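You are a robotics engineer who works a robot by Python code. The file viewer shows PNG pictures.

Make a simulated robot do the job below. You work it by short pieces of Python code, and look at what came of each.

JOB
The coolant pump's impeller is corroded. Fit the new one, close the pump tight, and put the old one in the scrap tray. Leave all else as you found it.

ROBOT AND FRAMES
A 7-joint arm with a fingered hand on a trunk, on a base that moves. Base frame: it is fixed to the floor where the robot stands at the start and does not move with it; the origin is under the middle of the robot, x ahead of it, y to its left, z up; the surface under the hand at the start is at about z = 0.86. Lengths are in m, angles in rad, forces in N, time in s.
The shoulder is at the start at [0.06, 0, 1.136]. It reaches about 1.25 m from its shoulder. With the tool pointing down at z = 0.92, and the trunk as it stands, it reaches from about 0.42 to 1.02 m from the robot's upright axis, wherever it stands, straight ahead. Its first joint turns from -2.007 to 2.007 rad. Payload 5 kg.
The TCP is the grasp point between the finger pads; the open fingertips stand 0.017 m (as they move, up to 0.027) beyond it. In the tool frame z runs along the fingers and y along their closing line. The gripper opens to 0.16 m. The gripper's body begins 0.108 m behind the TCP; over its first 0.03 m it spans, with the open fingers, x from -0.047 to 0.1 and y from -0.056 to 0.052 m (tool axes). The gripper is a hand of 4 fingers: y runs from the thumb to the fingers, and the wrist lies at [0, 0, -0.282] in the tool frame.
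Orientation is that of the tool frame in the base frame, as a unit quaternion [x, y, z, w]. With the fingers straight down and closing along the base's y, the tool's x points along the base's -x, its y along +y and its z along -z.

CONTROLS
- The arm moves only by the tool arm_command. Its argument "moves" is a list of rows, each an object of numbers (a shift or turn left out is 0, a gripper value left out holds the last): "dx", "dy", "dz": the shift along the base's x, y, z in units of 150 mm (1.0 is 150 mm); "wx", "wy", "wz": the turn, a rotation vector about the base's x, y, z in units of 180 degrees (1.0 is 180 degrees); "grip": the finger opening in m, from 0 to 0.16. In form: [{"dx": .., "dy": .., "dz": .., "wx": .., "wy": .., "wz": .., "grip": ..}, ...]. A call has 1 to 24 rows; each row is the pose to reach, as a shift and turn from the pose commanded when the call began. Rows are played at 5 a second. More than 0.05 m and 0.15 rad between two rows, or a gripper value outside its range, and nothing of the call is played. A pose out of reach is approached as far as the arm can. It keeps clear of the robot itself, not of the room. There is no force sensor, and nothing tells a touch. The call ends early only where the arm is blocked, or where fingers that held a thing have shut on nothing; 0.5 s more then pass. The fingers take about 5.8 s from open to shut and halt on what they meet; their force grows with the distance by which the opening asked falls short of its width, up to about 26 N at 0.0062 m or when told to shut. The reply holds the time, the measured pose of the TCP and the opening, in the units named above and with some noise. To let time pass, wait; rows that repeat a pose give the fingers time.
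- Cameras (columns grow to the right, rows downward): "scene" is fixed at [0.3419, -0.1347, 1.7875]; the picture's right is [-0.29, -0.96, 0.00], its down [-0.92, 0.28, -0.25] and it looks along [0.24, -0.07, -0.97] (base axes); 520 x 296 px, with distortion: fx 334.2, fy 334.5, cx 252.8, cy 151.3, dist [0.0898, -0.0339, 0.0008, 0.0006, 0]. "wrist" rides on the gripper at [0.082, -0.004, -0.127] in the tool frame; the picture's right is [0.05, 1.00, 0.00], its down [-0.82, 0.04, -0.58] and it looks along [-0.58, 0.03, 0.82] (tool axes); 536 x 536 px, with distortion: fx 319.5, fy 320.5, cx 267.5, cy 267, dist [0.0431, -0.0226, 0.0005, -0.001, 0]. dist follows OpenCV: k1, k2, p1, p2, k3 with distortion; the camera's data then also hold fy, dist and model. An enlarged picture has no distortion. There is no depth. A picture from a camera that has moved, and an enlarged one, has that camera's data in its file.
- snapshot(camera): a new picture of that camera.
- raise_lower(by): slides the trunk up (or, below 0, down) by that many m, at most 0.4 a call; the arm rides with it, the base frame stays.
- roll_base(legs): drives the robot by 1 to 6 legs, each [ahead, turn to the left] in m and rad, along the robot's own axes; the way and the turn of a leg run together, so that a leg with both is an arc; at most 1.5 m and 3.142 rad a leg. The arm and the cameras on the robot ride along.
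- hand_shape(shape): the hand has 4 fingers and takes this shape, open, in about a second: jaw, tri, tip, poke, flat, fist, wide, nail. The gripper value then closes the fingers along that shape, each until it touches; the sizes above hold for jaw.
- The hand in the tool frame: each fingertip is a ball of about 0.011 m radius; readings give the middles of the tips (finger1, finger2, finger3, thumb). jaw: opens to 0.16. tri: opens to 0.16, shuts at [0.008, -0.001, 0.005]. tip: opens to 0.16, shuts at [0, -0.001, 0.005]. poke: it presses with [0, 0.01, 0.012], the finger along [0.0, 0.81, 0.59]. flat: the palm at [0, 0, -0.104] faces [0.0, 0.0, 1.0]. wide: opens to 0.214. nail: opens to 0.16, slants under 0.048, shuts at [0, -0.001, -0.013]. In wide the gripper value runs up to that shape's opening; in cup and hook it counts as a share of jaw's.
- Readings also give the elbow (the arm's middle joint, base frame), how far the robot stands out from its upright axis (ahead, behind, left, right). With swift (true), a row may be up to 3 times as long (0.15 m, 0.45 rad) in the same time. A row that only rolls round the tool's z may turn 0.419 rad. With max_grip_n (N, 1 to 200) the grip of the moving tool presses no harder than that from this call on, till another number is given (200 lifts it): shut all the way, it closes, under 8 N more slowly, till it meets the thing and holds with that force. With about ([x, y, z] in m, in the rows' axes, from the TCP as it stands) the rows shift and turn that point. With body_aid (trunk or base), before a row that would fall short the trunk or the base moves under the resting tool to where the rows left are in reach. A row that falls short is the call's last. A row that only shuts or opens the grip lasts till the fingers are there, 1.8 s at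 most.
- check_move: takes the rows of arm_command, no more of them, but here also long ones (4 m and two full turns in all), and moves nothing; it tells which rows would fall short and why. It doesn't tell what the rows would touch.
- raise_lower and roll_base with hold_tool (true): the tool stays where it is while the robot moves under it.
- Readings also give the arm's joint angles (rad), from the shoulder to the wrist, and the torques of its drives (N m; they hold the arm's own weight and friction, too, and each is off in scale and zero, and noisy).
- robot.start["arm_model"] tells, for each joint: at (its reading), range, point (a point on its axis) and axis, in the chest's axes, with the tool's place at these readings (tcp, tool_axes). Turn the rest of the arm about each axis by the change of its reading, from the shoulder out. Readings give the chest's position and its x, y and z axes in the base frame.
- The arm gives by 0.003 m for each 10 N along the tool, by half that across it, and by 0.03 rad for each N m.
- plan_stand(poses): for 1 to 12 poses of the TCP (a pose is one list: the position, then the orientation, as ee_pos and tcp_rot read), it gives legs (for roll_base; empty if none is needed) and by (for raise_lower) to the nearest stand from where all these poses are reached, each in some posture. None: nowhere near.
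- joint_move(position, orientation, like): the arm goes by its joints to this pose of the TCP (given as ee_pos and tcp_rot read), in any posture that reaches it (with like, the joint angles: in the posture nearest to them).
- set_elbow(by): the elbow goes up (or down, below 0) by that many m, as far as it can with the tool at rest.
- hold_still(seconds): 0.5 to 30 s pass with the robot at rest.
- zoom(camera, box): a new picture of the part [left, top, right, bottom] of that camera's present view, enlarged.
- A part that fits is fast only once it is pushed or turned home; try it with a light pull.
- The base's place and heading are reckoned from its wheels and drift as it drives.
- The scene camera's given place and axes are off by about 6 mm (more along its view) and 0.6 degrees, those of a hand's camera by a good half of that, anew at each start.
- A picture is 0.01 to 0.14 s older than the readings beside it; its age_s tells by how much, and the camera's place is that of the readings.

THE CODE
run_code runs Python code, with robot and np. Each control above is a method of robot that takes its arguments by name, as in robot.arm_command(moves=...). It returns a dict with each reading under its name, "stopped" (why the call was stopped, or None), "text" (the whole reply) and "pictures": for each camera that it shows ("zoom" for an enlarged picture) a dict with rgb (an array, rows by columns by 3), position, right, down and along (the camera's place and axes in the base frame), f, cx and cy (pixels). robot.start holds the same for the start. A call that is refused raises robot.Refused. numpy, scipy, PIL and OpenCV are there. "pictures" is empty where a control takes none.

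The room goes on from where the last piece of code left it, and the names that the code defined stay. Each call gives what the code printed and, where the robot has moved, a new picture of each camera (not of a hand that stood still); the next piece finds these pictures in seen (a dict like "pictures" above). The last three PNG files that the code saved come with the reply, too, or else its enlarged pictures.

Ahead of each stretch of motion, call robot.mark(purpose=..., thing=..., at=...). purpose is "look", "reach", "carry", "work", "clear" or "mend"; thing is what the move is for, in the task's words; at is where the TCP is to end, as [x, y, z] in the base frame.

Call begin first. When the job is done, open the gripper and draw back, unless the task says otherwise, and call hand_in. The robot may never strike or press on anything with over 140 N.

Request:
begin()

```text
The code runs in /workdir/runs/start0.
time: 0.0
ee_pos: [0.4478, -0.5352, 1.0841]
tcp_rot: [-0.001, 1.0, -0.001, 0.001]
opening: 0.1599
shape: jaw
fingertips: [[0.0299, 0.0904, 0.0073], [0.0002, 0.0902, 0.0077], [-0.03, 0.0904, 0.0063], [0.0005, -0.0919, 0.0033]]
joint angles: [1.26, 0.457, 0.419, 1.696, -0.209, 1.031, -2.34]
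joint torques: [-0.25, -31.44, 1.99, -14.82, 0.16, 0.31, -0.06]
elbow: [0.1544, -0.2388, 1.5641]
trunk travel left (down, up): [-0.491, 0.499]
robot x, y, heading: [0.0035, -0.0026, -0.0]
stands out: [0.515, 0.31, 0.35, 0.643]
chest position: [-0.0007, -0.0015, 1.1346]
chest axes: [[1.0, 0.0, 0.0], [0.0, 1.0, 0.0002], [0.0, -0.0002, 1.0]]
at 0 s; pictures: scene, wrist
```

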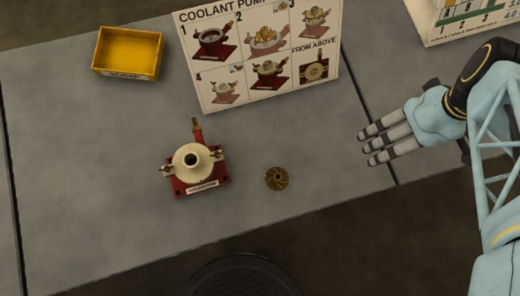

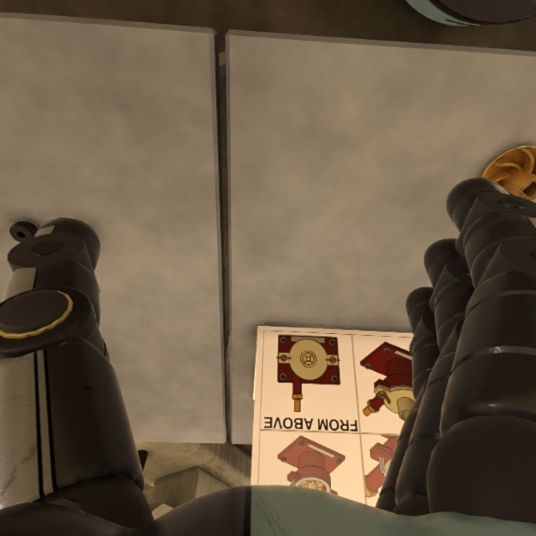

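```python
from PIL import Image
import cv2
def save(p,name):
    Image.fromarray(p['rgb']).save(name)
print(robot.start.keys())
print(robot.start['arm_model'])
Z={}
for n,b in dict(card=[165,0,350,120],pump=[150,110,240,205],imp=[255,158,300,200]).items():
    r=robot.zoom(camera='scene',box=b)
    p=r['pictures']['zoom']; Z[n]=p
    print(p['rgb'].shape,{k:v for k,v in p.items() if k!='rgb'})
    save(p,n+'.png')
```

```text
dict_keys(['stopped', 'text', 'time', 'ee_pos', 'tcp_rot', 'opening', 'shape', 'fingertips', 'joint angles', 'joint torques', 'elbow', 'trunk travel left (down, up)', 'robot x, y, heading', 'stands out', 'chest position', 'chest axes', 'pictures', 'arm_model'])
{'at': [1.25978, 0.45763, 0.41923, 1.69698, -0.20996, 1.03132, -2.34118], 'range': [[-1.95477, 1.95477], [-0.31416, 2.70526], [-2.56563, 2.56563], [0.03491, 2.56563], [-2.86234, 2.86234], [-2.00713, 2.00713], [-3.00197, 3.00197]], 'point': [[0.06, 0.0002, -0.0999], [0.06, 0.0002, 0.0001], [0.0802, -0.0628, 0.1344], [0.155, -0.2381, 0.4305], [0.2551, -0.3477, 0.3911], [0.4483, -0.5349, 0.2303], [0.4483, -0.5349, 0.1603]], 'axis': [[0.0, -0.0002, -1.0], [0.952, 0.306, 0.0], [0.1352, -0.4205, 0.8972], [0.7578, 0.6272, 0.1798], [0.6163, -0.5974, -0.5131], [0.6964, 0.7176, 0.001], [0.0012, 0.0002, -1.0]], 'slides': [False, False, False, False, False, False, False], 'tcp': [0.4486, -0.5349, -0.0514], 'tool_axes': [[-1.0, 0.0001, -0.0012], [0.0001, 1.0, 0.0002], [0.0012, 0.0002, -1.0]]}
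(295, 520, 3) {'position': array([ 0.3419, -0.1347,  1.7875]), 'right': array([-0.2936, -0.9559,  0.    ]), 'down': array([-0.9249,  0.2841, -0.2525]), 'along': array([ 0.2413, -0.0741, -0.9676]), 'f': 837.4, 'cx': 248.5, 'cy': 372.9, 'age_s': 0.117}
(295, 520, 3) {'position': array([ 0.3419, -0.1347,  1.7875]), 'right': array([-0.2936, -0.9559,  0.    ]), 'down': array([-0.9249,  0.2841, -0.2525]), 'along': array([ 0.2413, -0.0741, -0.9676]), 'f': 1041.9, 'cx': 438.8, 'cy': 128.5, 'age_s': 0.117}
(295, 520, 3) {'position': array([ 0.3419, -0.1347,  1.7875]), 'right': array([-0.2936, -0.9559,  0.    ]), 'down': array([-0.9249,  0.2841, -0.2525]), 'along': array([ 0.2413, -0.0741, -0.9676]), 'f': 2356.4, 'cx': 86.2, 'cy': -47.0, 'age_s': 0.117}
at 0 s; pictures: card.png, pump.png, imp.png
```

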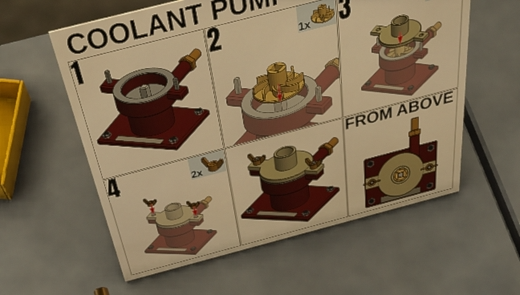

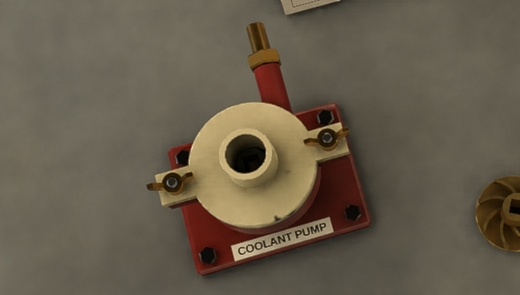

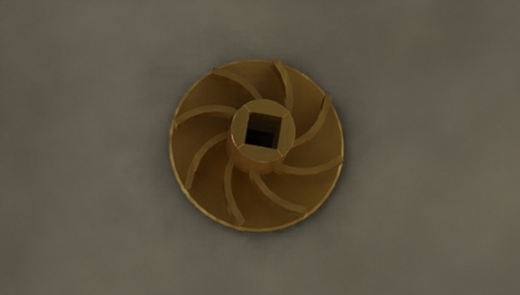

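```python
def zoom(cam,b,name=None,up=2):
    r=robot.zoom(camera=cam,box=[float(x) for x in b])
    p=r['pictures']['zoom']
    if name:
        im=Image.fromarray(p['rgb']); im=im.resize((im.width*up,im.height*up),Image.LANCZOS); im.save(name+'.png'); Z[name]=p
    return p
zoom('scene',[180,15,250,70],'c1');zoom('scene',[232,0,300,62],'c2');zoom('scene',[280,0,350,50],'c3')
```

```text
at 0 s; pictures: c1.png, c2.png, c3.png
```

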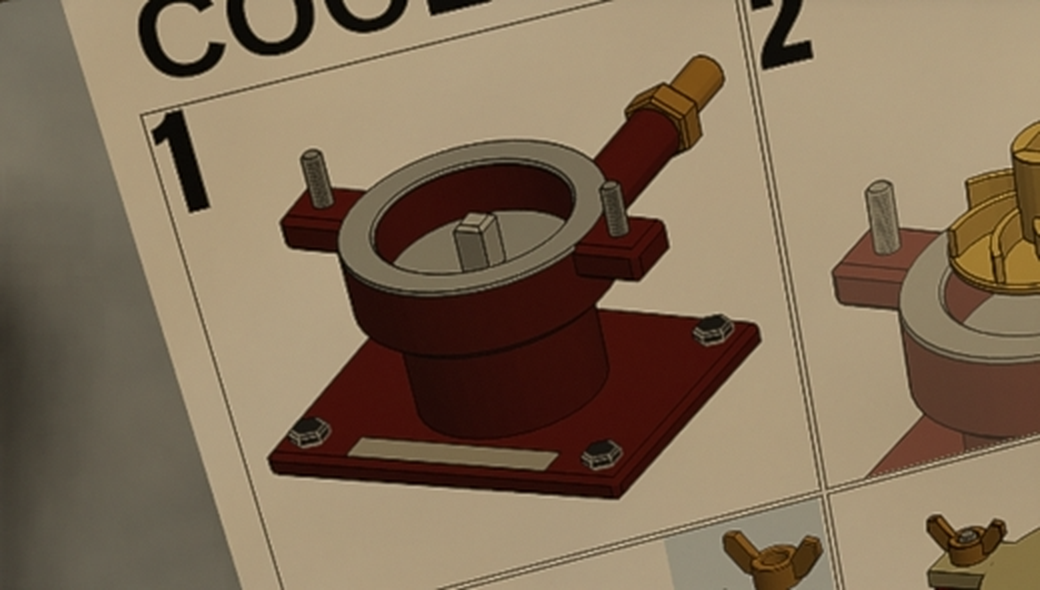

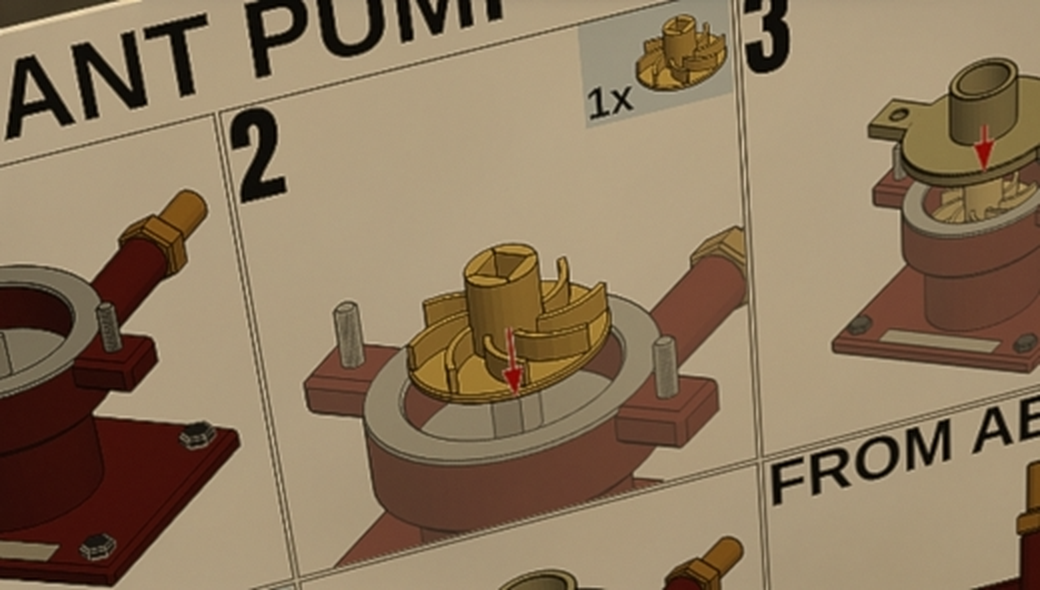

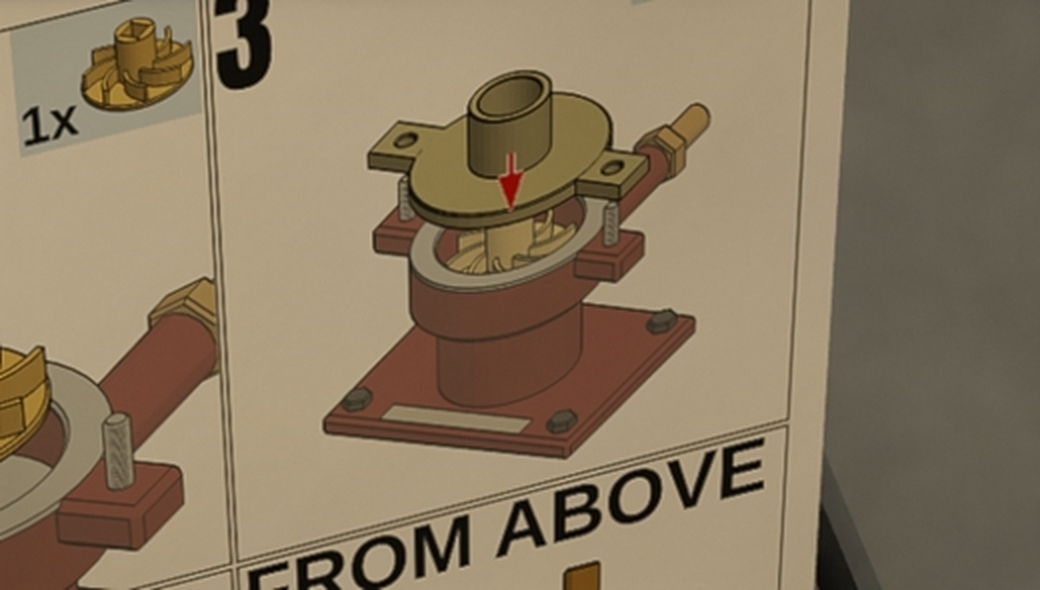

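```python
zoom('scene',[190,62,255,112],'c4');zoom('scene',[240,50,300,100],'c5');zoom('scene',[288,42,345,90],'c6')
```

```text
at 0 s; pictures: c4.png, c5.png, c6.png
```

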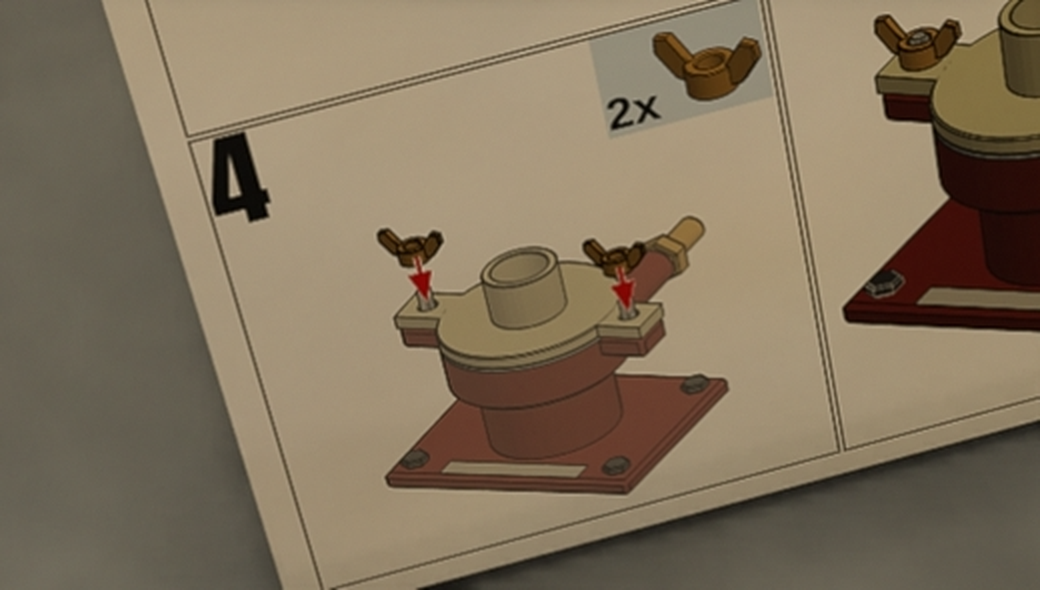

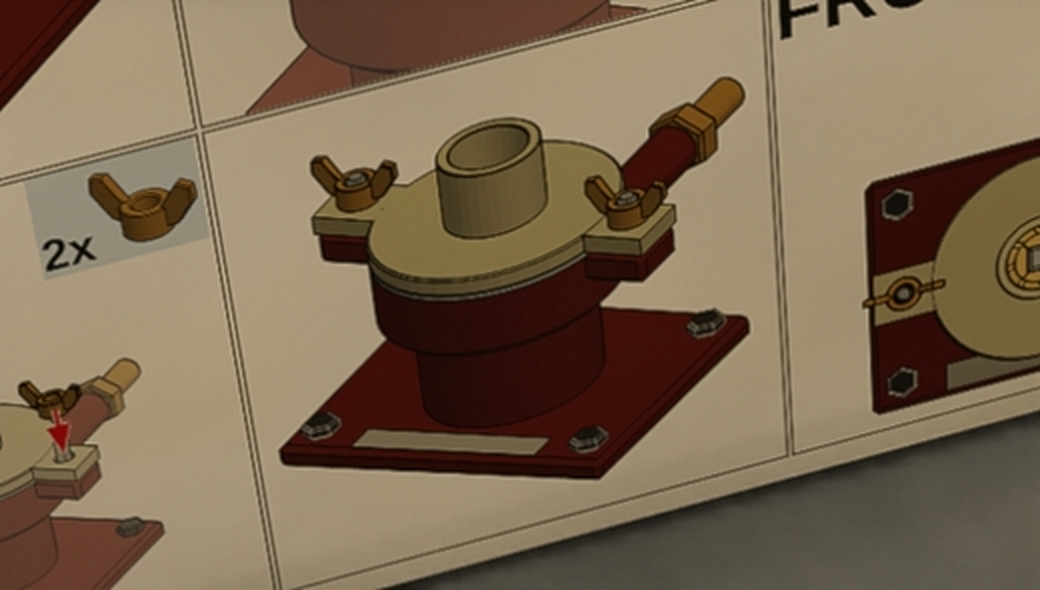

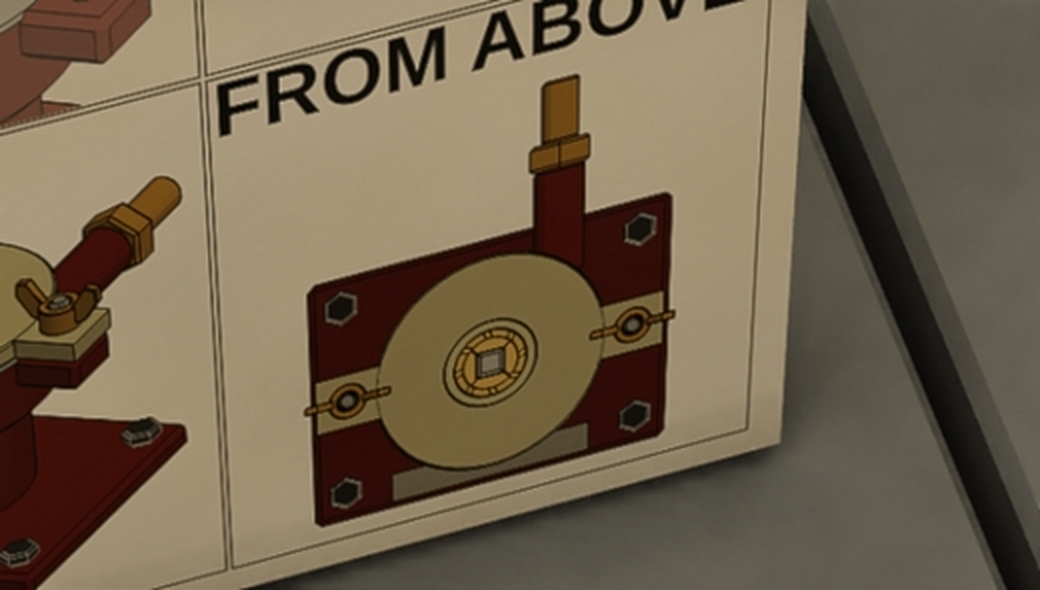

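```python
zoom('scene',[150,140,236,189],'p1');zoom('scene',[85,20,175,85],'tray');zoom('scene',[400,0,520,60],'other')
```

```text
at 0 s; pictures: p1.png, tray.png, other.png
```

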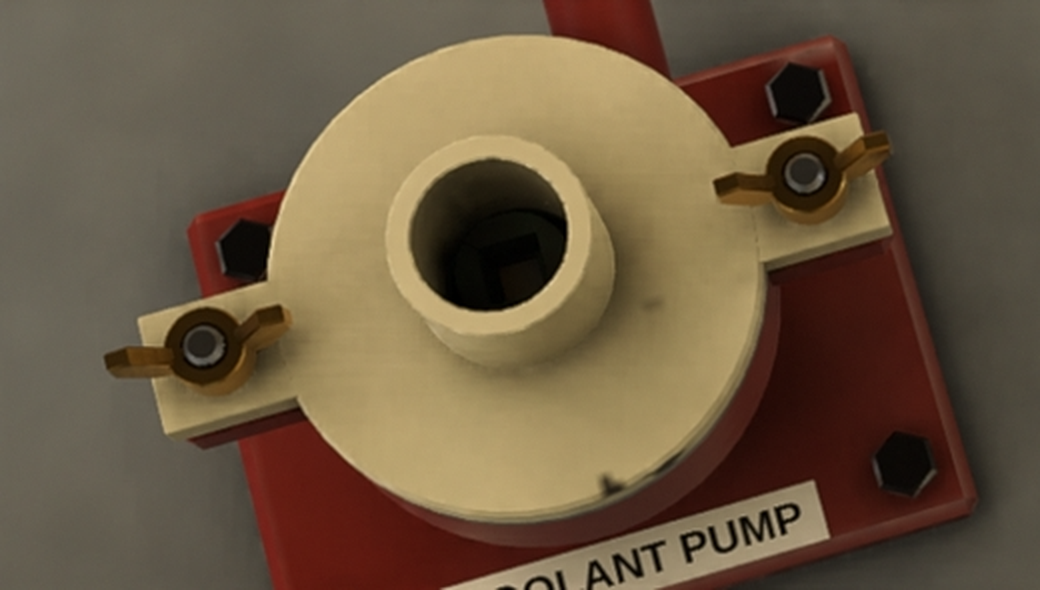

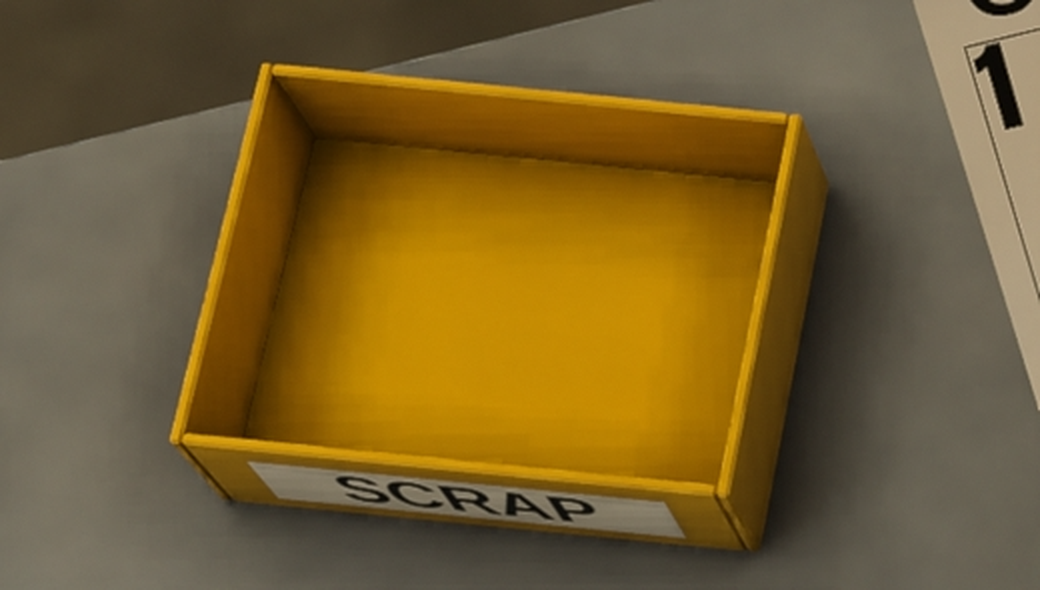

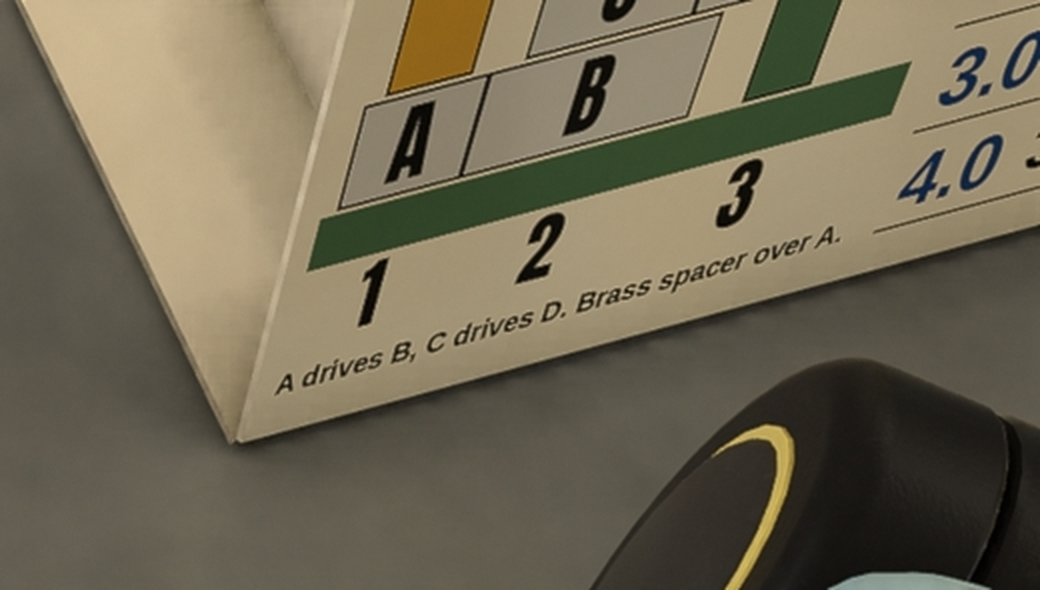

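```python
from scipy.spatial.transform import Rotation as Rot, Slerp
from scipy.optimize import least_squares
np.set_printoptions(precision=4,suppress=True,linewidth=160)
def camR(p):
    M=np.array([p['right'],p['down'],p['along']],float).T
    u,s,v=np.linalg.svd(M); return u@v
def ray(p,u,v,up=1):
    u=(u+.5)/up-.5; v=(v+.5)/up-.5
    if 'dist' in p and p['dist'] is not None:
        K=np.array([[p['f'],0,p['cx']],[0,p.get('fy',p['f']),p['cy']],[0,0,1]])
        x,y=cv2.undistortPoints(np.array([[[u,v]]],float),K,np.array(p['dist'],float))[0,0]
    else: x=(u-p['cx'])/p['f']; y=(v-p['cy'])/p['f']
    d=camR(p)@np.array([x,y,1]); return np.array(p['position'],float),d/np.linalg.norm(d)
def atz(p,u,v,z,up=1):
    o,d=ray(p,u,v,up); return o+d*(z-o[2])/d[2]
def proj(p,X,up=1):
    X=np.atleast_2d(X); c=(X-np.array(p['position']))@camR(p)
    x=c[:,0]/c[:,2]; y=c[:,1]/c[:,2]
    if 'dist' in p and p['dist'] is not None:
        k1,k2,p1,p2,k3=p['dist']; r2=x*x+y*y; s=1+k1*r2+k2*r2**2+k3*r2**3
        x,y=x*s+2*p1*x*y+p2*(r2+2*x*x), y*s+p1*(r2+2*y*y)+2*p2*x*y
    uv=np.c_[x*p['f']+p['cx'],y*p.get('fy',p['f'])+p['cy']]
    return (uv+.5)*up-.5
def tri(rays):
    A=np.zeros((3,3));b=np.zeros(3)
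    for o,d in rays:
        M=np.eye(3)-np.outer(d,d);A+=M;b+=M@o
    X=np.linalg.solve(A,b)
    return X,[round(float(np.linalg.norm(np.cross(X-o,d))),4) for o,d in rays]
for k,v in robot.start['pictures'].items(): print(k,{a:b for a,b in v.items() if a!='rgb'})
for z in (0.93,0.95,0.97):
    print(z,atz(Z['p1'],203,346,z,2),atz(Z['p1'],804,173,z,2),atz(Z['p1'],489,234,z+.015,2))
print('imp',atz(Z['imp'],256,146,0.862),atz(Z['imp'],169,146,0.862),atz(Z['imp'],343,146,0.862))
print('tray',[atz(Z['tray'],*q,0.86,2) for q in [(230,502),(760,549),(829,185),(315,138)]])
print('plate',[atz(Z['pump'],*q,0.865) for q in [(168,150),(337,103),(372,226),(200,277)]])
print('card',[atz(Z['card'],*q,0.86) for q in [(127,281),(459,192)]])
zoom('wrist',[446,125,536,215],'w_imp',1)
zoom('wrist',[245,315,425,495],'w_card',2)
```

```text
scene {'position': array([ 0.3419, -0.1347,  1.7875]), 'right': array([-0.2936, -0.9559,  0.    ]), 'down': array([-0.9249,  0.2841, -0.2525]), 'along': array([ 0.2413, -0.0741, -0.9676]), 'f': 334.2, 'cx': 252.8, 'cy': 151.3, 'fy': 334.5, 'dist': array([ 0.0898, -0.0339,  0.0008,  0.0006,  0.    ]), 'model': 'radial', 'age_s': 0.117}
wrist {'position': array([ 0.3686, -0.539 ,  1.2104]), 'right': array([-0.0522,  0.9987,  0.0009]), 'down': array([0.8145, 0.0421, 0.5787]), 'along': array([ 0.5779,  0.031 , -0.8155]), 'f': 319.5, 'cx': 267.5, 'cy': 267.0, 'fy': 320.5, 'dist': array([ 0.0431, -0.0226,  0.0005, -0.001 ,  0.    ]), 'model': 'radial', 'age_s': 0.049}
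0.93 [0.5768 0.0276 0.93  ] [ 0.5759 -0.1071  0.93  ] [ 0.5786 -0.0394  0.945 ]
0.95 [0.5714 0.0238 0.95  ] [ 0.5704 -0.1077  0.95  ] [ 0.573  -0.0417  0.965 ]
0.97 [0.5659 0.0201 0.97  ] [ 0.5649 -0.1084  0.97  ] [ 0.5674 -0.044   0.985 ]
imp [ 0.4772 -0.2468  0.862 ] [ 0.4873 -0.2138  0.862 ] [ 0.467  -0.2799  0.862 ]
tray [array([0.9337, 0.1679, 0.86  ]), array([0.8655, 0.0039, 0.86  ]), array([ 0.9911, -0.0491,  0.86  ]), array([1.0604, 0.1149, 0.86  ])]
plate [array([0.625 , 0.0362, 0.865 ]), array([ 0.6227, -0.1229,  0.865 ]), array([ 0.5035, -0.1219,  0.865 ]), array([0.5044, 0.0358, 0.865 ])]
card [array([ 0.7223, -0.1017,  0.86  ]), array([ 0.7151, -0.5164,  0.86  ])]
at 0 s; pictures: w_imp.png, w_card.png
```

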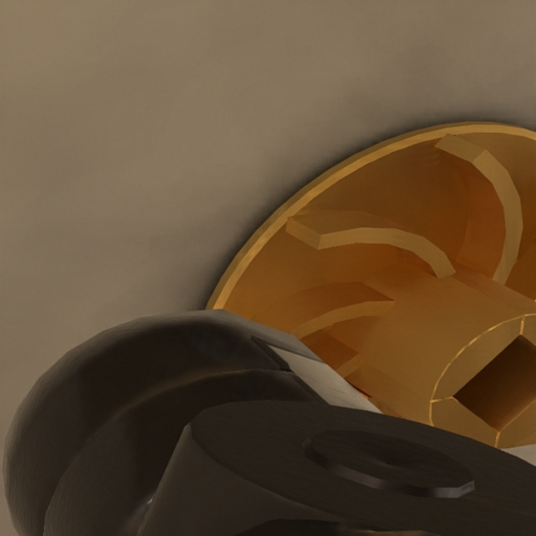

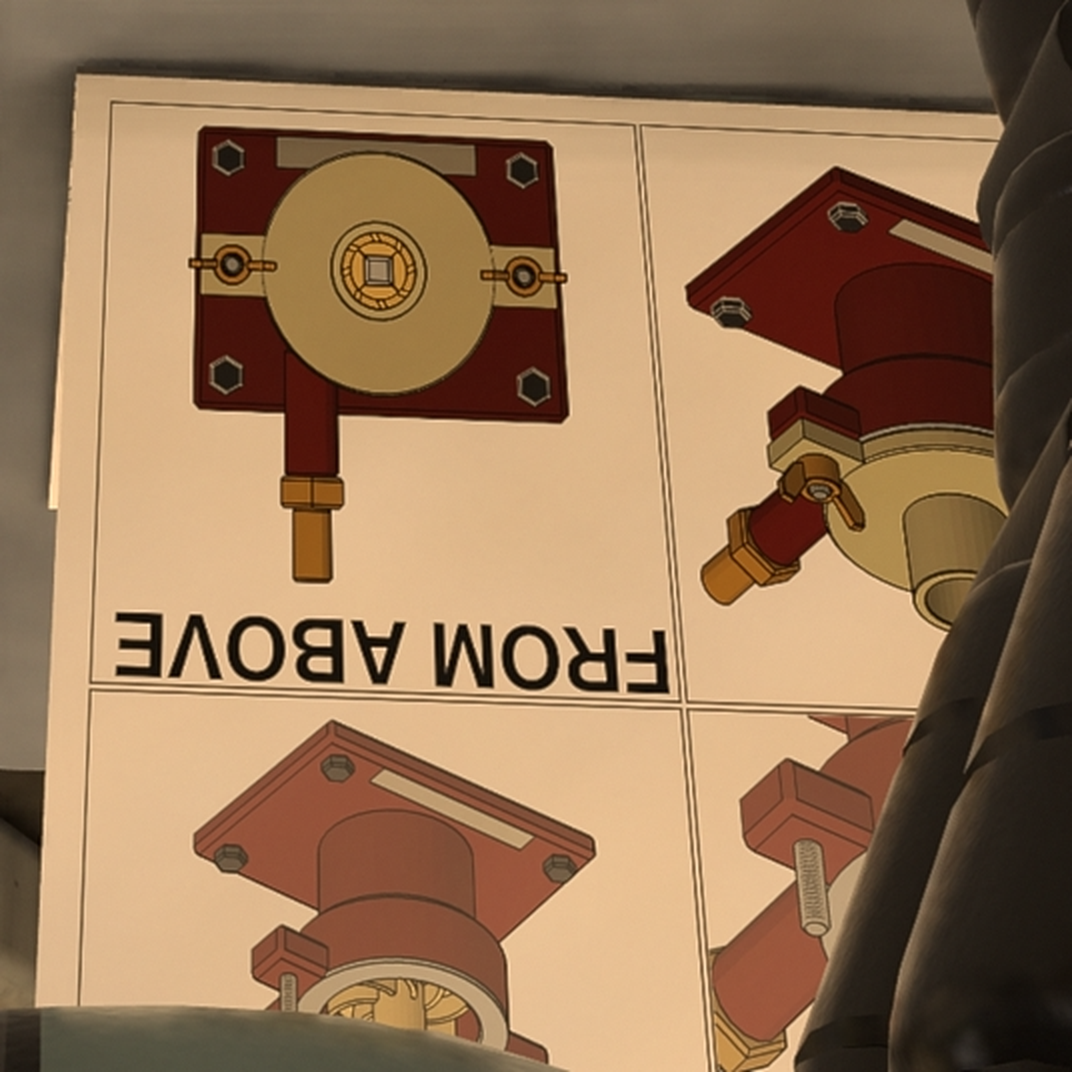

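```python
r=robot.snapshot(camera='wrist'); print(r['text']); print(r.keys())
for i in range(5):
    r=robot.snapshot(camera='wrist'); p=r['pictures']['wrist']; print(p['position'],p['along'],p['right'],r.get('ee_pos'))
d=(np.array([0.564,-0.108,1.0])-np.array(robot.start['ee_pos']))/0.15
rows=[dict(dx=d[0]*t,dy=d[1]*t,dz=d[2]*t,wz=-t*240/180) for t in np.linspace(0.125,1,8)]
rows+=[dict(dx=d[0],dy=d[1],dz=d[2],wz=-a/180) for a in (250,260,270,280,290,300)]
r=robot.check_move(moves=rows); print(r['text'])
rows=[dict(dx=d[0],dy=d[1],dz=d[2],wz=a/180) for a in (0,40,60,70,80,90,100,110,120)]
r=robot.check_move(moves=rows); print(r['text'])
print(tri([ray(Z['c6'],780,442,2),ray(Z['w_card'],77,73,2)]))
print(tri([ray(Z['c6'],747,428,2),ray(Z['w_card'],111,101,2)]))
print(tri([ray(Z['c6'],232,568,2),ray(Z['w_card'],635,124,2)]))
print(tri([ray(Z['c6'],206,76,2),ray(Z['w_card'],680,702,2)]))
```

```text
taken
dict_keys(['stopped', 'text', 'taken', 'pictures'])
[ 0.3686 -0.539   1.2104] [ 0.5779  0.031  -0.8155] [-0.0522  0.9987  0.0009] None
[ 0.3686 -0.539   1.2104] [ 0.5779  0.031  -0.8155] [-0.0522  0.9987  0.0009] None
[ 0.3686 -0.539   1.2104] [ 0.5779  0.031  -0.8155] [-0.0522  0.9987  0.0009] None
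[ 0.3686 -0.539   1.2104] [ 0.5779  0.031  -0.8155] [-0.0522  0.9987  0.0009] None
[ 0.3686 -0.539   1.2104] [ 0.5779  0.031  -0.8155] [-0.0522  0.9987  0.0009] None
every row is in reach
fingertips at the last pose, as now bent (base frame): [[0.472, -0.089, 0.993], [0.487, -0.063, 0.993], [0.502, -0.037, 0.993], [0.644, -0.154, 0.996]]
every row is in reach
fingertips at the last pose, as now bent (base frame): [[0.502, -0.179, 0.993], [0.487, -0.153, 0.993], [0.472, -0.127, 0.993], [0.645, -0.062, 0.996]]
(array([ 0.7259, -0.5282,  0.8528]), [0.0092, 0.0092])
(array([ 0.7294, -0.5192,  0.8589]), [0.0092, 0.0092])
(array([ 0.7312, -0.3839,  0.8592]), [0.0078, 0.0078])
(array([ 0.7939, -0.3859,  0.9784]), [0.0079, 0.0079])
at 0 s; pictures: scene, wrist
```

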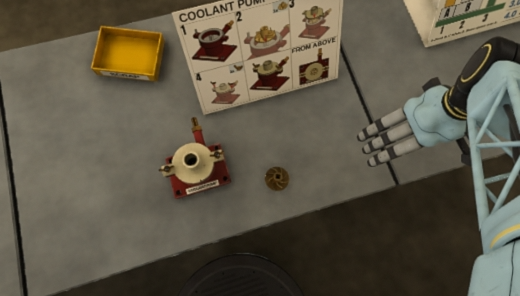

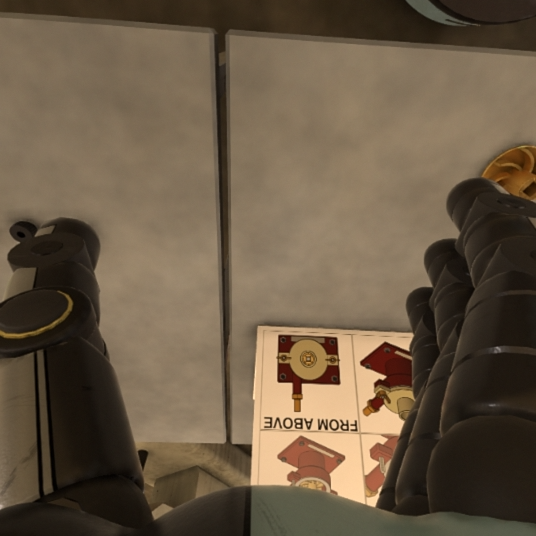

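```python
R0=Rot.from_quat([0,1,0,0])
CMD=dict(p=np.array([0.448,-0.535,1.084]),yaw=0.0,g=0.16)
LOG=[]
def Ryaw(y): return Rot.from_euler('z',y,degrees=True)*R0
def show(r):
    e=(Rot.from_quat(r['tcp_rot'])*Ryaw(CMD['yaw']).inv()).as_rotvec()
    print('t',r['time'],'stop',r['stopped'],'cmd',CMD['p'],round(CMD['yaw'],1),'err mm',np.round((np.array(r['ee_pos'])-CMD['p'])*1e3,1),'rot deg',np.round(np.degrees(e),2),'open',r['opening'])
    print('   q',np.array(r['joint angles']),'tau',np.array(r['joint torques']),'tips',np.array(r['fingertips'])[[1,3]].ravel())
def play(poses,**kw):
    """poses: list of (pos,yaw,grip), absolute"""
    n=len(poses); k=int(np.ceil(n/24)); r=None
    for idx in np.array_split(np.arange(n),k):
        rows=[]
        for i in idx:
            p,y,g=poses[i]; d=(np.array(p)-CMD['p'])/0.15
            rows.append(dict(dx=float(d[0]),dy=float(d[1]),dz=float(d[2]),wz=float((y-CMD['yaw'])/180),grip=float(g)))
        r=robot.arm_command(moves=rows,**kw)
        CMD.update(p=np.array(p,float),yaw=float(y),g=float(g))
        LOG.append((dict(CMD),r))
        if r['stopped'] or 'short' in r['text']:
            print('!!',r['text']); break
    show(r); return r
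def seg(a,b,step=0.03,rs=8.0,n=None,gfirst=True):
    pa,ya,ga=a; pb,yb,gb=b; pa=np.array(pa,float); pb=np.array(pb,float)
    if n is None: n=max(1,int(np.ceil(np.linalg.norm(pb-pa)/step-1e-9)),int(np.ceil(abs(yb-ya)/rs-1e-9)))
    return [(pa+(pb-pa)*t,ya+(yb-ya)*t,gb if gfirst else ga+(gb-ga)*t) for t in np.arange(1,n+1)/n]
def cur(): return (CMD['p'].copy(),CMD['yaw'],CMD['g'])
def go(p=None,yaw=None,g=None,step=0.03,rs=8.0,n=None,**kw):
    c=cur(); b=(c[0] if p is None else p,c[1] if yaw is None else yaw,c[2] if g is None else g)
    return play(seg(c,b,step,rs,n),**kw)
robot.mark(purpose='reach',thing='right wing nut of the pump cover',at=[0.564,-0.108,0.975])
r=robot.hand_shape(shape='tip'); print(r['text'])
r=go([0.555,-0.115,1.075],-130,0.07)
print(r['text'],r['pictures'].keys())
```

```text
time: 0.9
ee_pos: [0.4478, -0.5353, 1.0841]
tcp_rot: [-0.001, 1.0, -0.001, 0.001]
opening: 0.1599
shape: tip
fingertips: [[0.03, 0.1181, -0.0089], [0.0002, 0.0902, 0.0077], [-0.0304, 0.1178, -0.01], [0.0005, -0.0931, 0.0044]]
joint angles: [1.26, 0.457, 0.419, 1.696, -0.209, 1.031, -2.34]
joint torques: [0.0, -30.04, 2.08, -12.62, 0.1, 0.22, -0.01]
elbow: [0.1544, -0.2388, 1.5641]
trunk travel left (down, up): [-0.491, 0.499]
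robot x, y, heading: [0.0035, -0.0026, -0.0]
stands out: [0.515, 0.31, 0.35, 0.644]
chest position: [-0.0006, -0.0015, 1.1346]
chest axes: [[1.0, 0.0, 0.0], [0.0, 1.0, 0.0002], [0.0, -0.0002, 1.0]]
t 5.0 stop None cmd [ 0.555 -0.115  1.075] -130.0 err mm [ 0.8 -0.7 -2.4] rot deg [-0.05  0.1   0.05] open 0.0702
   q [ 0.447  0.182  0.239  2.096 -0.054  0.871  0.52 ] tau [  0.64 -21.     0.02 -13.92   0.05   0.1   -0.13] tips [ 0.0004  0.0451  0.0063  0.     -0.048   0.0038]
time: 5.0
ee_pos: [0.5558, -0.1157, 1.0726]
tcp_rot: [0.906, 0.423, -0.001, 0.0]
opening: 0.0702
shape: tip
fingertips: [[0.0302, 0.1225, -0.0141], [0.0004, 0.0451, 0.0063], [-0.0303, 0.1237, -0.0139], [0.0, -0.048, 0.0038]]
joint angles: [0.447, 0.182, 0.239, 2.096, -0.054, 0.871, 0.52]
joint torques: [0.64, -21.0, 0.02, -13.92, 0.05, 0.1, -0.13]
elbow: [0.1819, -0.0499, 1.6167]
joints allow a turn about the tool's z of: [2.618, -4.538]
trunk travel left (down, up): [-0.491, 0.499]
robot x, y, heading: [0.0035, -0.0026, -0.0]
stands out: [0.689, 0.31, 0.35, 0.35]
chest position: [-0.0005, -0.0012, 1.1346]
chest axes: [[1.0, 0.0, -0.0002], [0.0, 1.0, -0.0001], [0.0002, 0.0001, 1.0]] dict_keys([])
at 5 s; pictures: scene, wrist
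```

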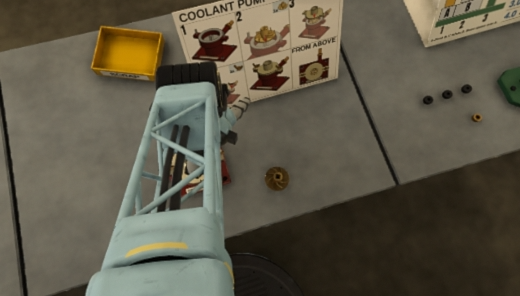

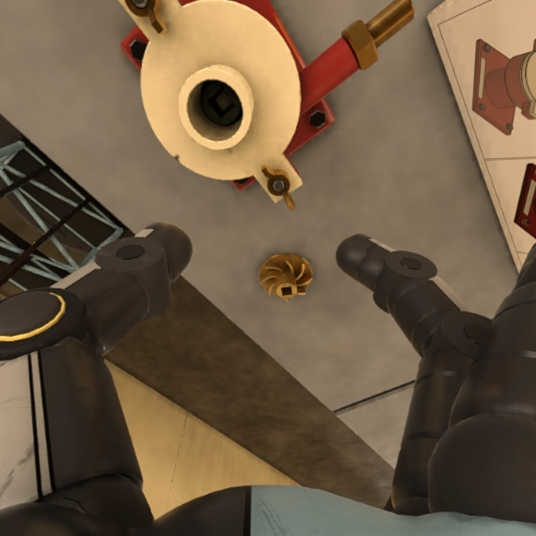

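```python
ST={}
def zc(name,u,v,s=45,up=2,cam='wrist'):
    W,H=(536,536) if cam=='wrist' else (520,296)
    u=min(max(u,s),W-s); v=min(max(v,s),H-s)
    p=zoom(cam,[u-s,v-s,u+s,v+s],name,up); ST[name]=(dict(CMD),LOG[-1][1]); return p
def full(name):
    p=robot.snapshot(camera='wrist')['pictures']['wrist']; Z[name]=p; ST[name]=(dict(CMD),LOG[-1][1]); return p
full('A')
zc('A_r',279,186);zc('A_l',145,10);zc('A_i',286,277)
for n in ['A','A_r','A_l','A_i']:
    p=Z[n]; print({k:v for k,v in p.items() if k!='rgb'})
    rr=ST[n][1]; Rt=Rot.from_quat(rr['tcp_rot']); print(Rt.inv().apply(p['position']-np.array(rr['ee_pos'])), (Rt.inv().as_matrix()@camR(p)).T.ravel())
```

```text
{'position': array([ 0.607, -0.049,  1.201]), 'right': array([ 0.7989, -0.6015, -0.0044]), 'down': array([-0.4899, -0.6549,  0.5754]), 'along': array([-0.3489, -0.4575, -0.8179]), 'f': 319.5, 'cx': 267.5, 'cy': 267.0, 'fy': 320.5, 'dist': array([ 0.0431, -0.0226,  0.0005, -0.001 ,  0.    ]), 'model': 'radial', 'age_s': 0.023}
[ 0.0838 -0.0037 -0.1285] [ 0.0518  0.9987  0.0034 -0.8177  0.0444 -0.5739 -0.5733  0.0269  0.8189]
{'position': array([ 0.607, -0.049,  1.201]), 'right': array([ 0.7989, -0.6015, -0.0044]), 'down': array([-0.4899, -0.6549,  0.5754]), 'along': array([-0.3489, -0.4575, -0.8179]), 'f': 1905.8, 'cx': 199.5, 'cy': 747.3, 'age_s': 0.023}
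[ 0.0838 -0.0037 -0.1285] [ 0.0518  0.9987  0.0034 -0.8177  0.0444 -0.5739 -0.5733  0.0269  0.8189]
{'position': array([ 0.607, -0.049,  1.201]), 'right': array([ 0.7989, -0.6015, -0.0044]), 'down': array([-0.4899, -0.6549,  0.5754]), 'along': array([-0.3489, -0.4575, -0.8179]), 'f': 1933.0, 'cx': 994.8, 'cy': 1583.0, 'age_s': 0.023}
[ 0.0838 -0.0037 -0.1285] [ 0.0518  0.9987  0.0034 -0.8177  0.0444 -0.5739 -0.5733  0.0269  0.8189]
{'position': array([ 0.607, -0.049,  1.201]), 'right': array([ 0.7989, -0.6015, -0.0044]), 'down': array([-0.4899, -0.6549,  0.5754]), 'along': array([-0.3489, -0.4575, -0.8179]), 'f': 1904.2, 'cx': 157.8, 'cy': 208.7, 'age_s': 0.023}
[ 0.0838 -0.0037 -0.1285] [ 0.0518  0.9987  0.0034 -0.8177  0.0444 -0.5739 -0.5733  0.0269  0.8189]
at 5 s; pictures: A_r.png, A_l.png, A_i.png
```

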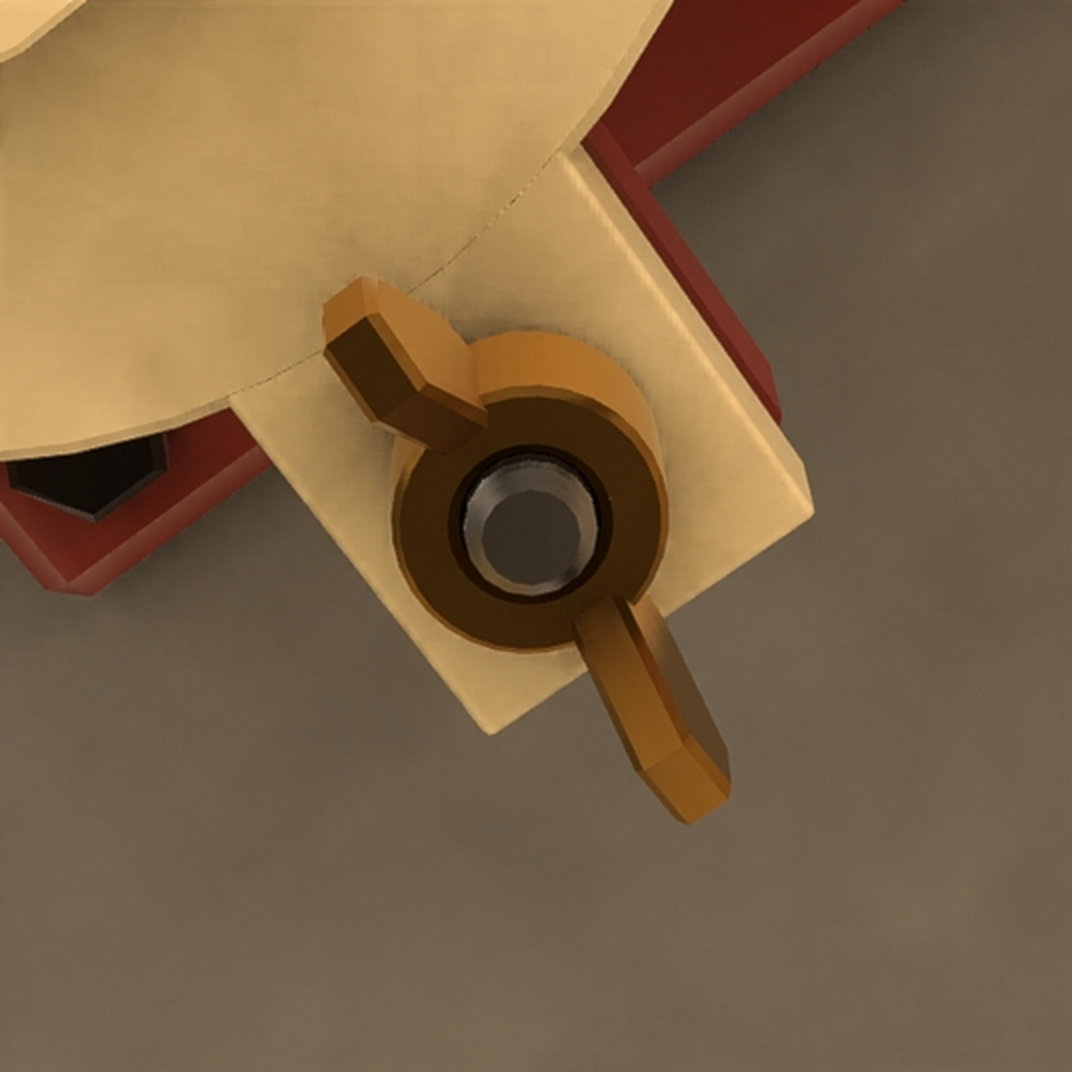

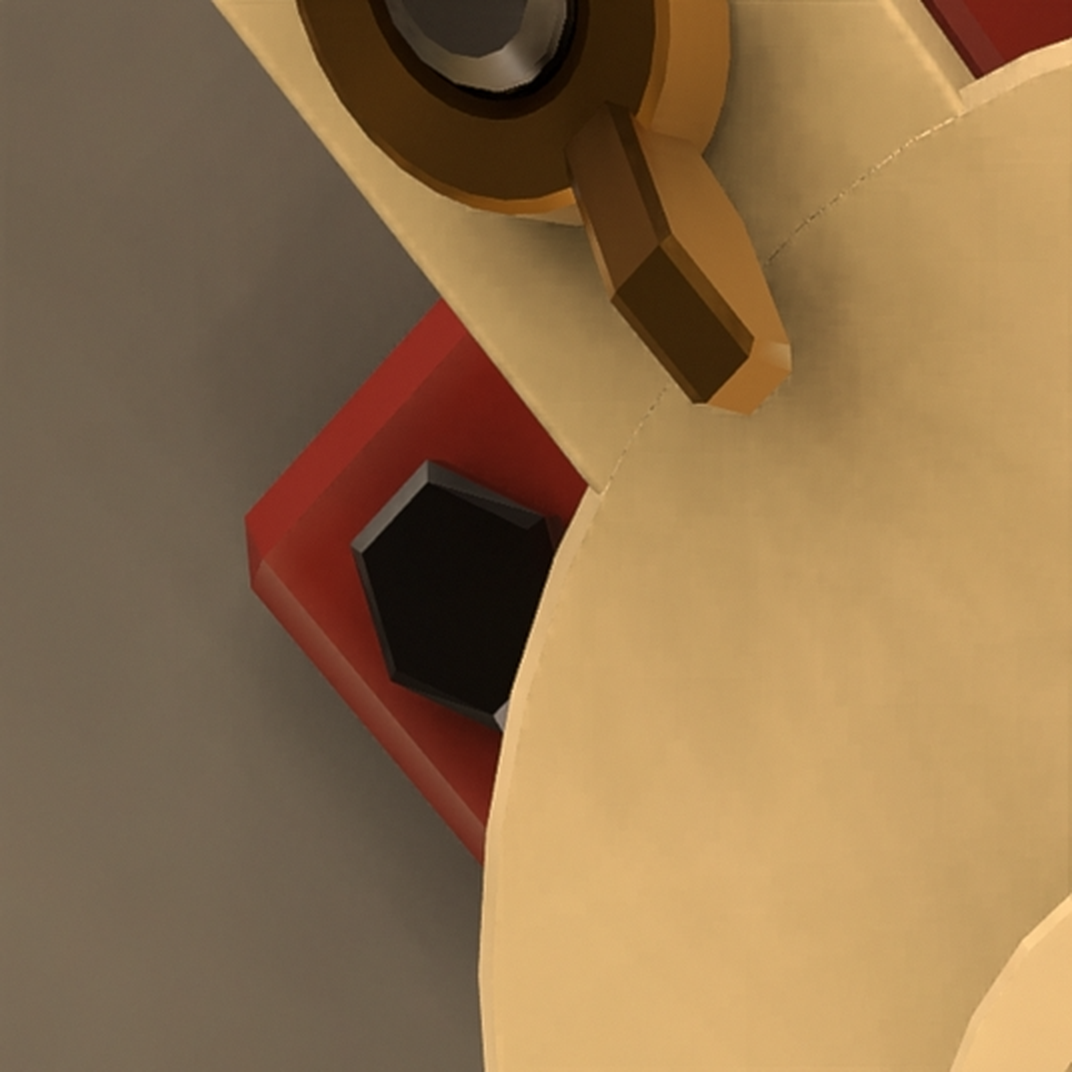

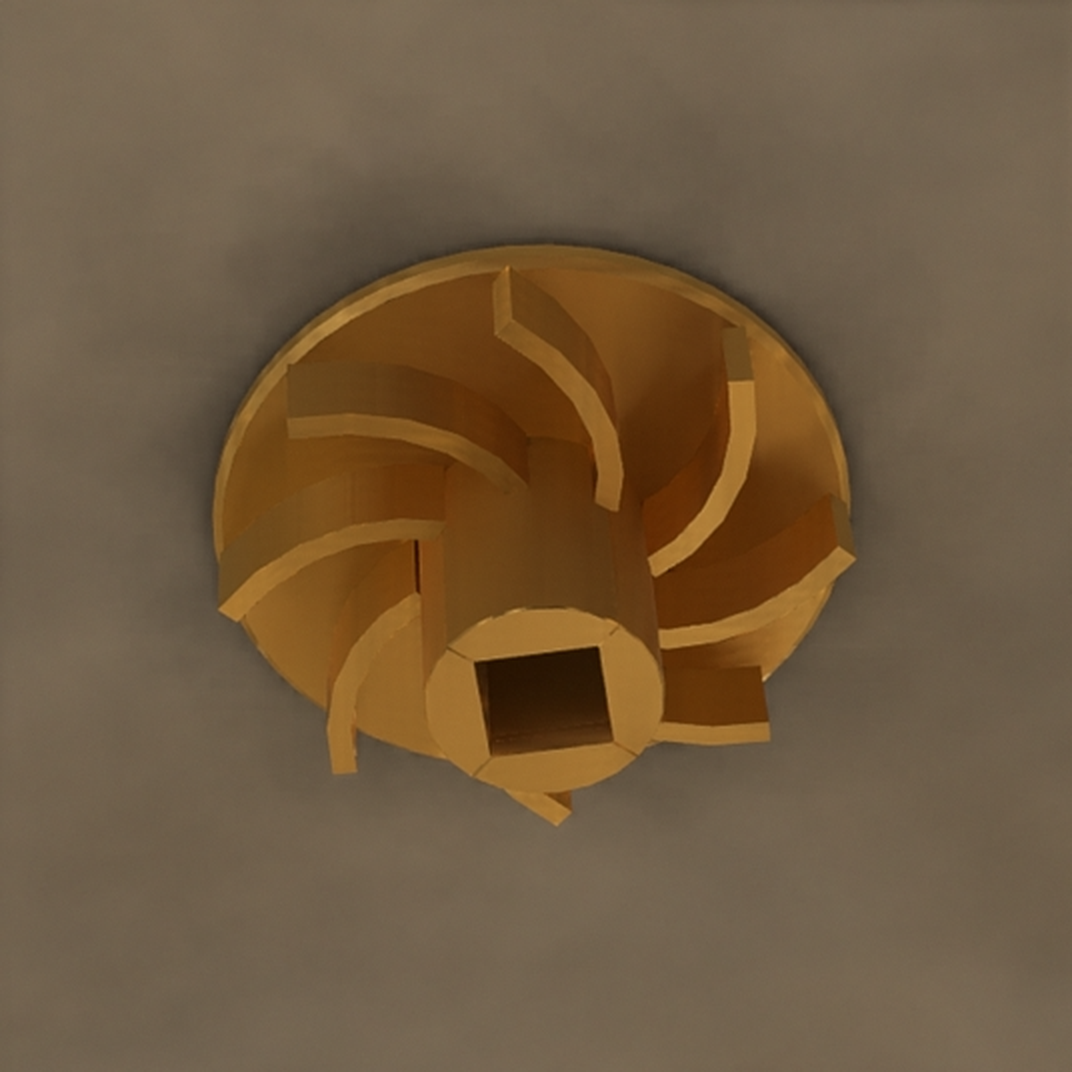

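```python
import time
def mosaic(name,n=4,F=1280.):
    """stitch enlarged tiles into one undistorted picture"""
    S=2200; c=(S-1)/2; out=np.zeros((S,S,3),np.uint8); w=536/n; ps=[]
    for i in range(n):
        for j in range(n):
            p=zoom('wrist',[max(0,i*w-3),max(0,j*w-3),min(536,(i+1)*w+3),min(536,(j+1)*w+3)])
            s=F/p['f']; M=np.array([[s,0,c-s*p['cx']],[0,s,c-s*p['cy']]])
            im=cv2.warpAffine(p['rgb'],M,(S,S),flags=cv2.INTER_CUBIC,borderMode=cv2.BORDER_REPLICATE)
            m=cv2.warpAffine(np.ones(p['rgb'].shape[:2],np.uint8),M,(S,S),flags=cv2.INTER_NEAREST)>0
            out[m]=im[m]; ps.append(np.r_[p['position'],p['along']])
    q={k:p[k] for k in ('position','right','down','along')}; q.update(rgb=out,f=F,cx=c,cy=c)
    Z[name]=q; ST[name]=(dict(CMD),LOG[-1][1]); print('cam spread',np.ptp(ps,axis=0),q['position'])
    return q
def crop(name,box,up=1,out=None):
    p=Z[name]; l,t,r_,b=box; q=dict(p); q['rgb']=p['rgb'][t:b,l:r_]; q['cx']=p['cx']-l; q['cy']=p['cy']-t
    out=out or name+'_c'; Z[out]=q; ST[out]=ST.get(name)
    im=Image.fromarray(q['rgb']); im.resize((int(im.width*up),int(im.height*up)),Image.LANCZOS).save(out+'.png'); return q
t=time.time(); mosaic('MA'); print(time.time()-t)
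crop('MA',[450,0,1550,1000])
```

```text
cam spread [0. 0. 0. 0. 0. 0.] [ 0.607 -0.049  1.201]
18.603999137878418
at 5 s; pictures: MA_c.png
```

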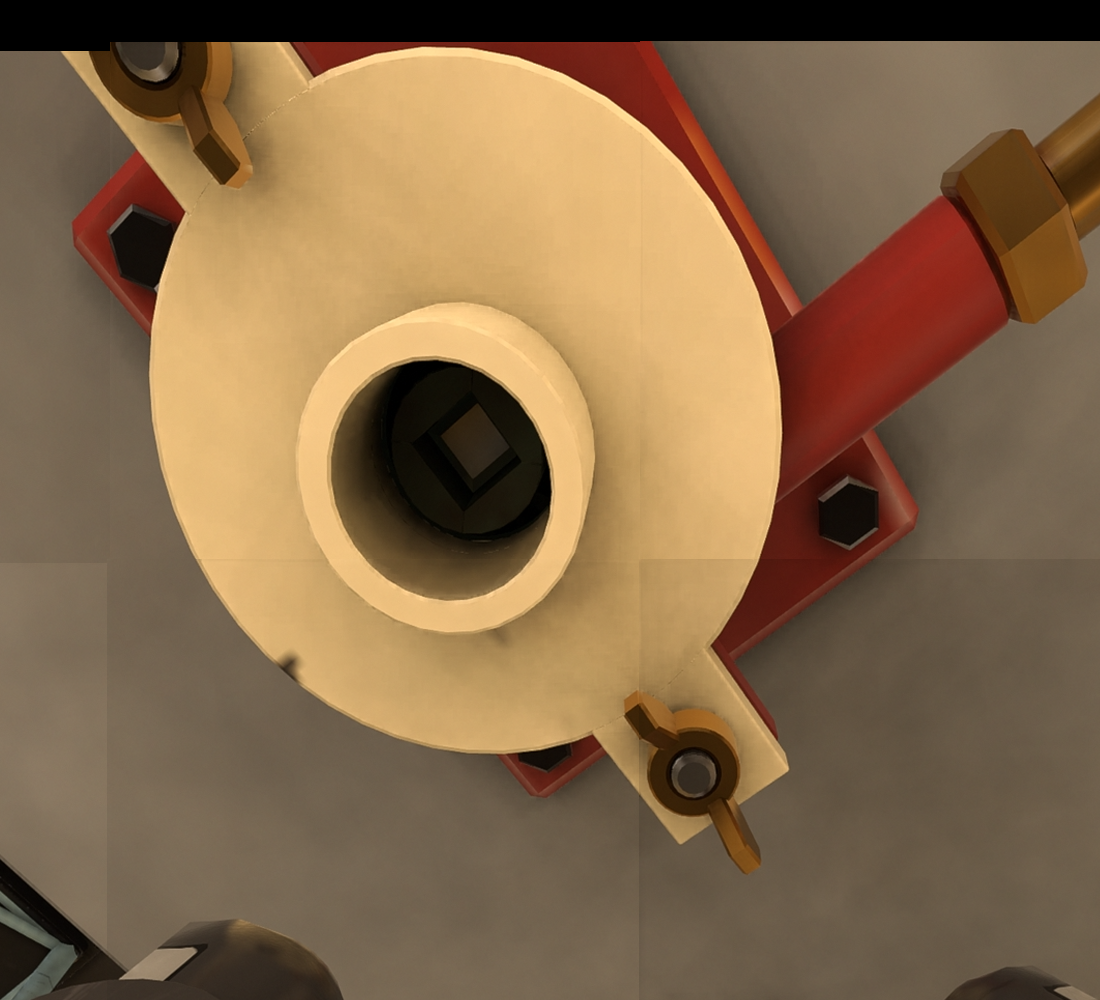

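```python
print(tri([ray(Z['A_r'],532,537,2),ray(Z['p1'],804,173,2)]))
for z in (0.96,0.97,0.98): print(atz(Z['A_r'],532,537,z,2),atz(Z['MA_c'],143,48,z))
r=go([0.567,-0.112,1.052],-200,0.05)
mosaic('MB'); crop('MB',[200,200,1500,1400])
p=Z['MB']; Rt=Rot.from_quat(r['tcp_rot']); print(Rt.inv().apply(p['position']-np.array(r['ee_pos'])), (Rt.inv().as_matrix()@camR(p)).T.ravel())
```

```text
(array([ 0.5616, -0.1128,  0.9932]), [0.0047, 0.0047])
[ 0.5574 -0.1276  0.96  ] [0.5579 0.0106 0.96  ]
[ 0.5595 -0.1243  0.97  ] [0.5599 0.0081 0.97  ]
[ 0.5615 -0.121   0.98  ] [0.562  0.0056 0.98  ]
t 7.2 stop None cmd [ 0.567 -0.112  1.052] -200.0 err mm [ 0.2 -1.  -2.5] rot deg [ 0.27  0.19 -0.04] open 0.0492
   q [ 0.312  0.223  0.101  2.091 -0.024  0.833  1.723] tau [  0.61 -23.25  -0.39 -12.34  -0.1   -0.03  -0.16] tips [ 0.0004  0.0351  0.0062  0.0005 -0.0361  0.0041]
cam spread [0. 0. 0. 0. 0. 0.] [ 0.6474 -0.1385  1.1767]
[ 0.0835 -0.0039 -0.1276] [ 0.0528  0.9986  0.0004 -0.8148  0.0433 -0.5781 -0.5773  0.0302  0.816 ]
at 7 s; pictures: scene, wrist, MB_c.png
```

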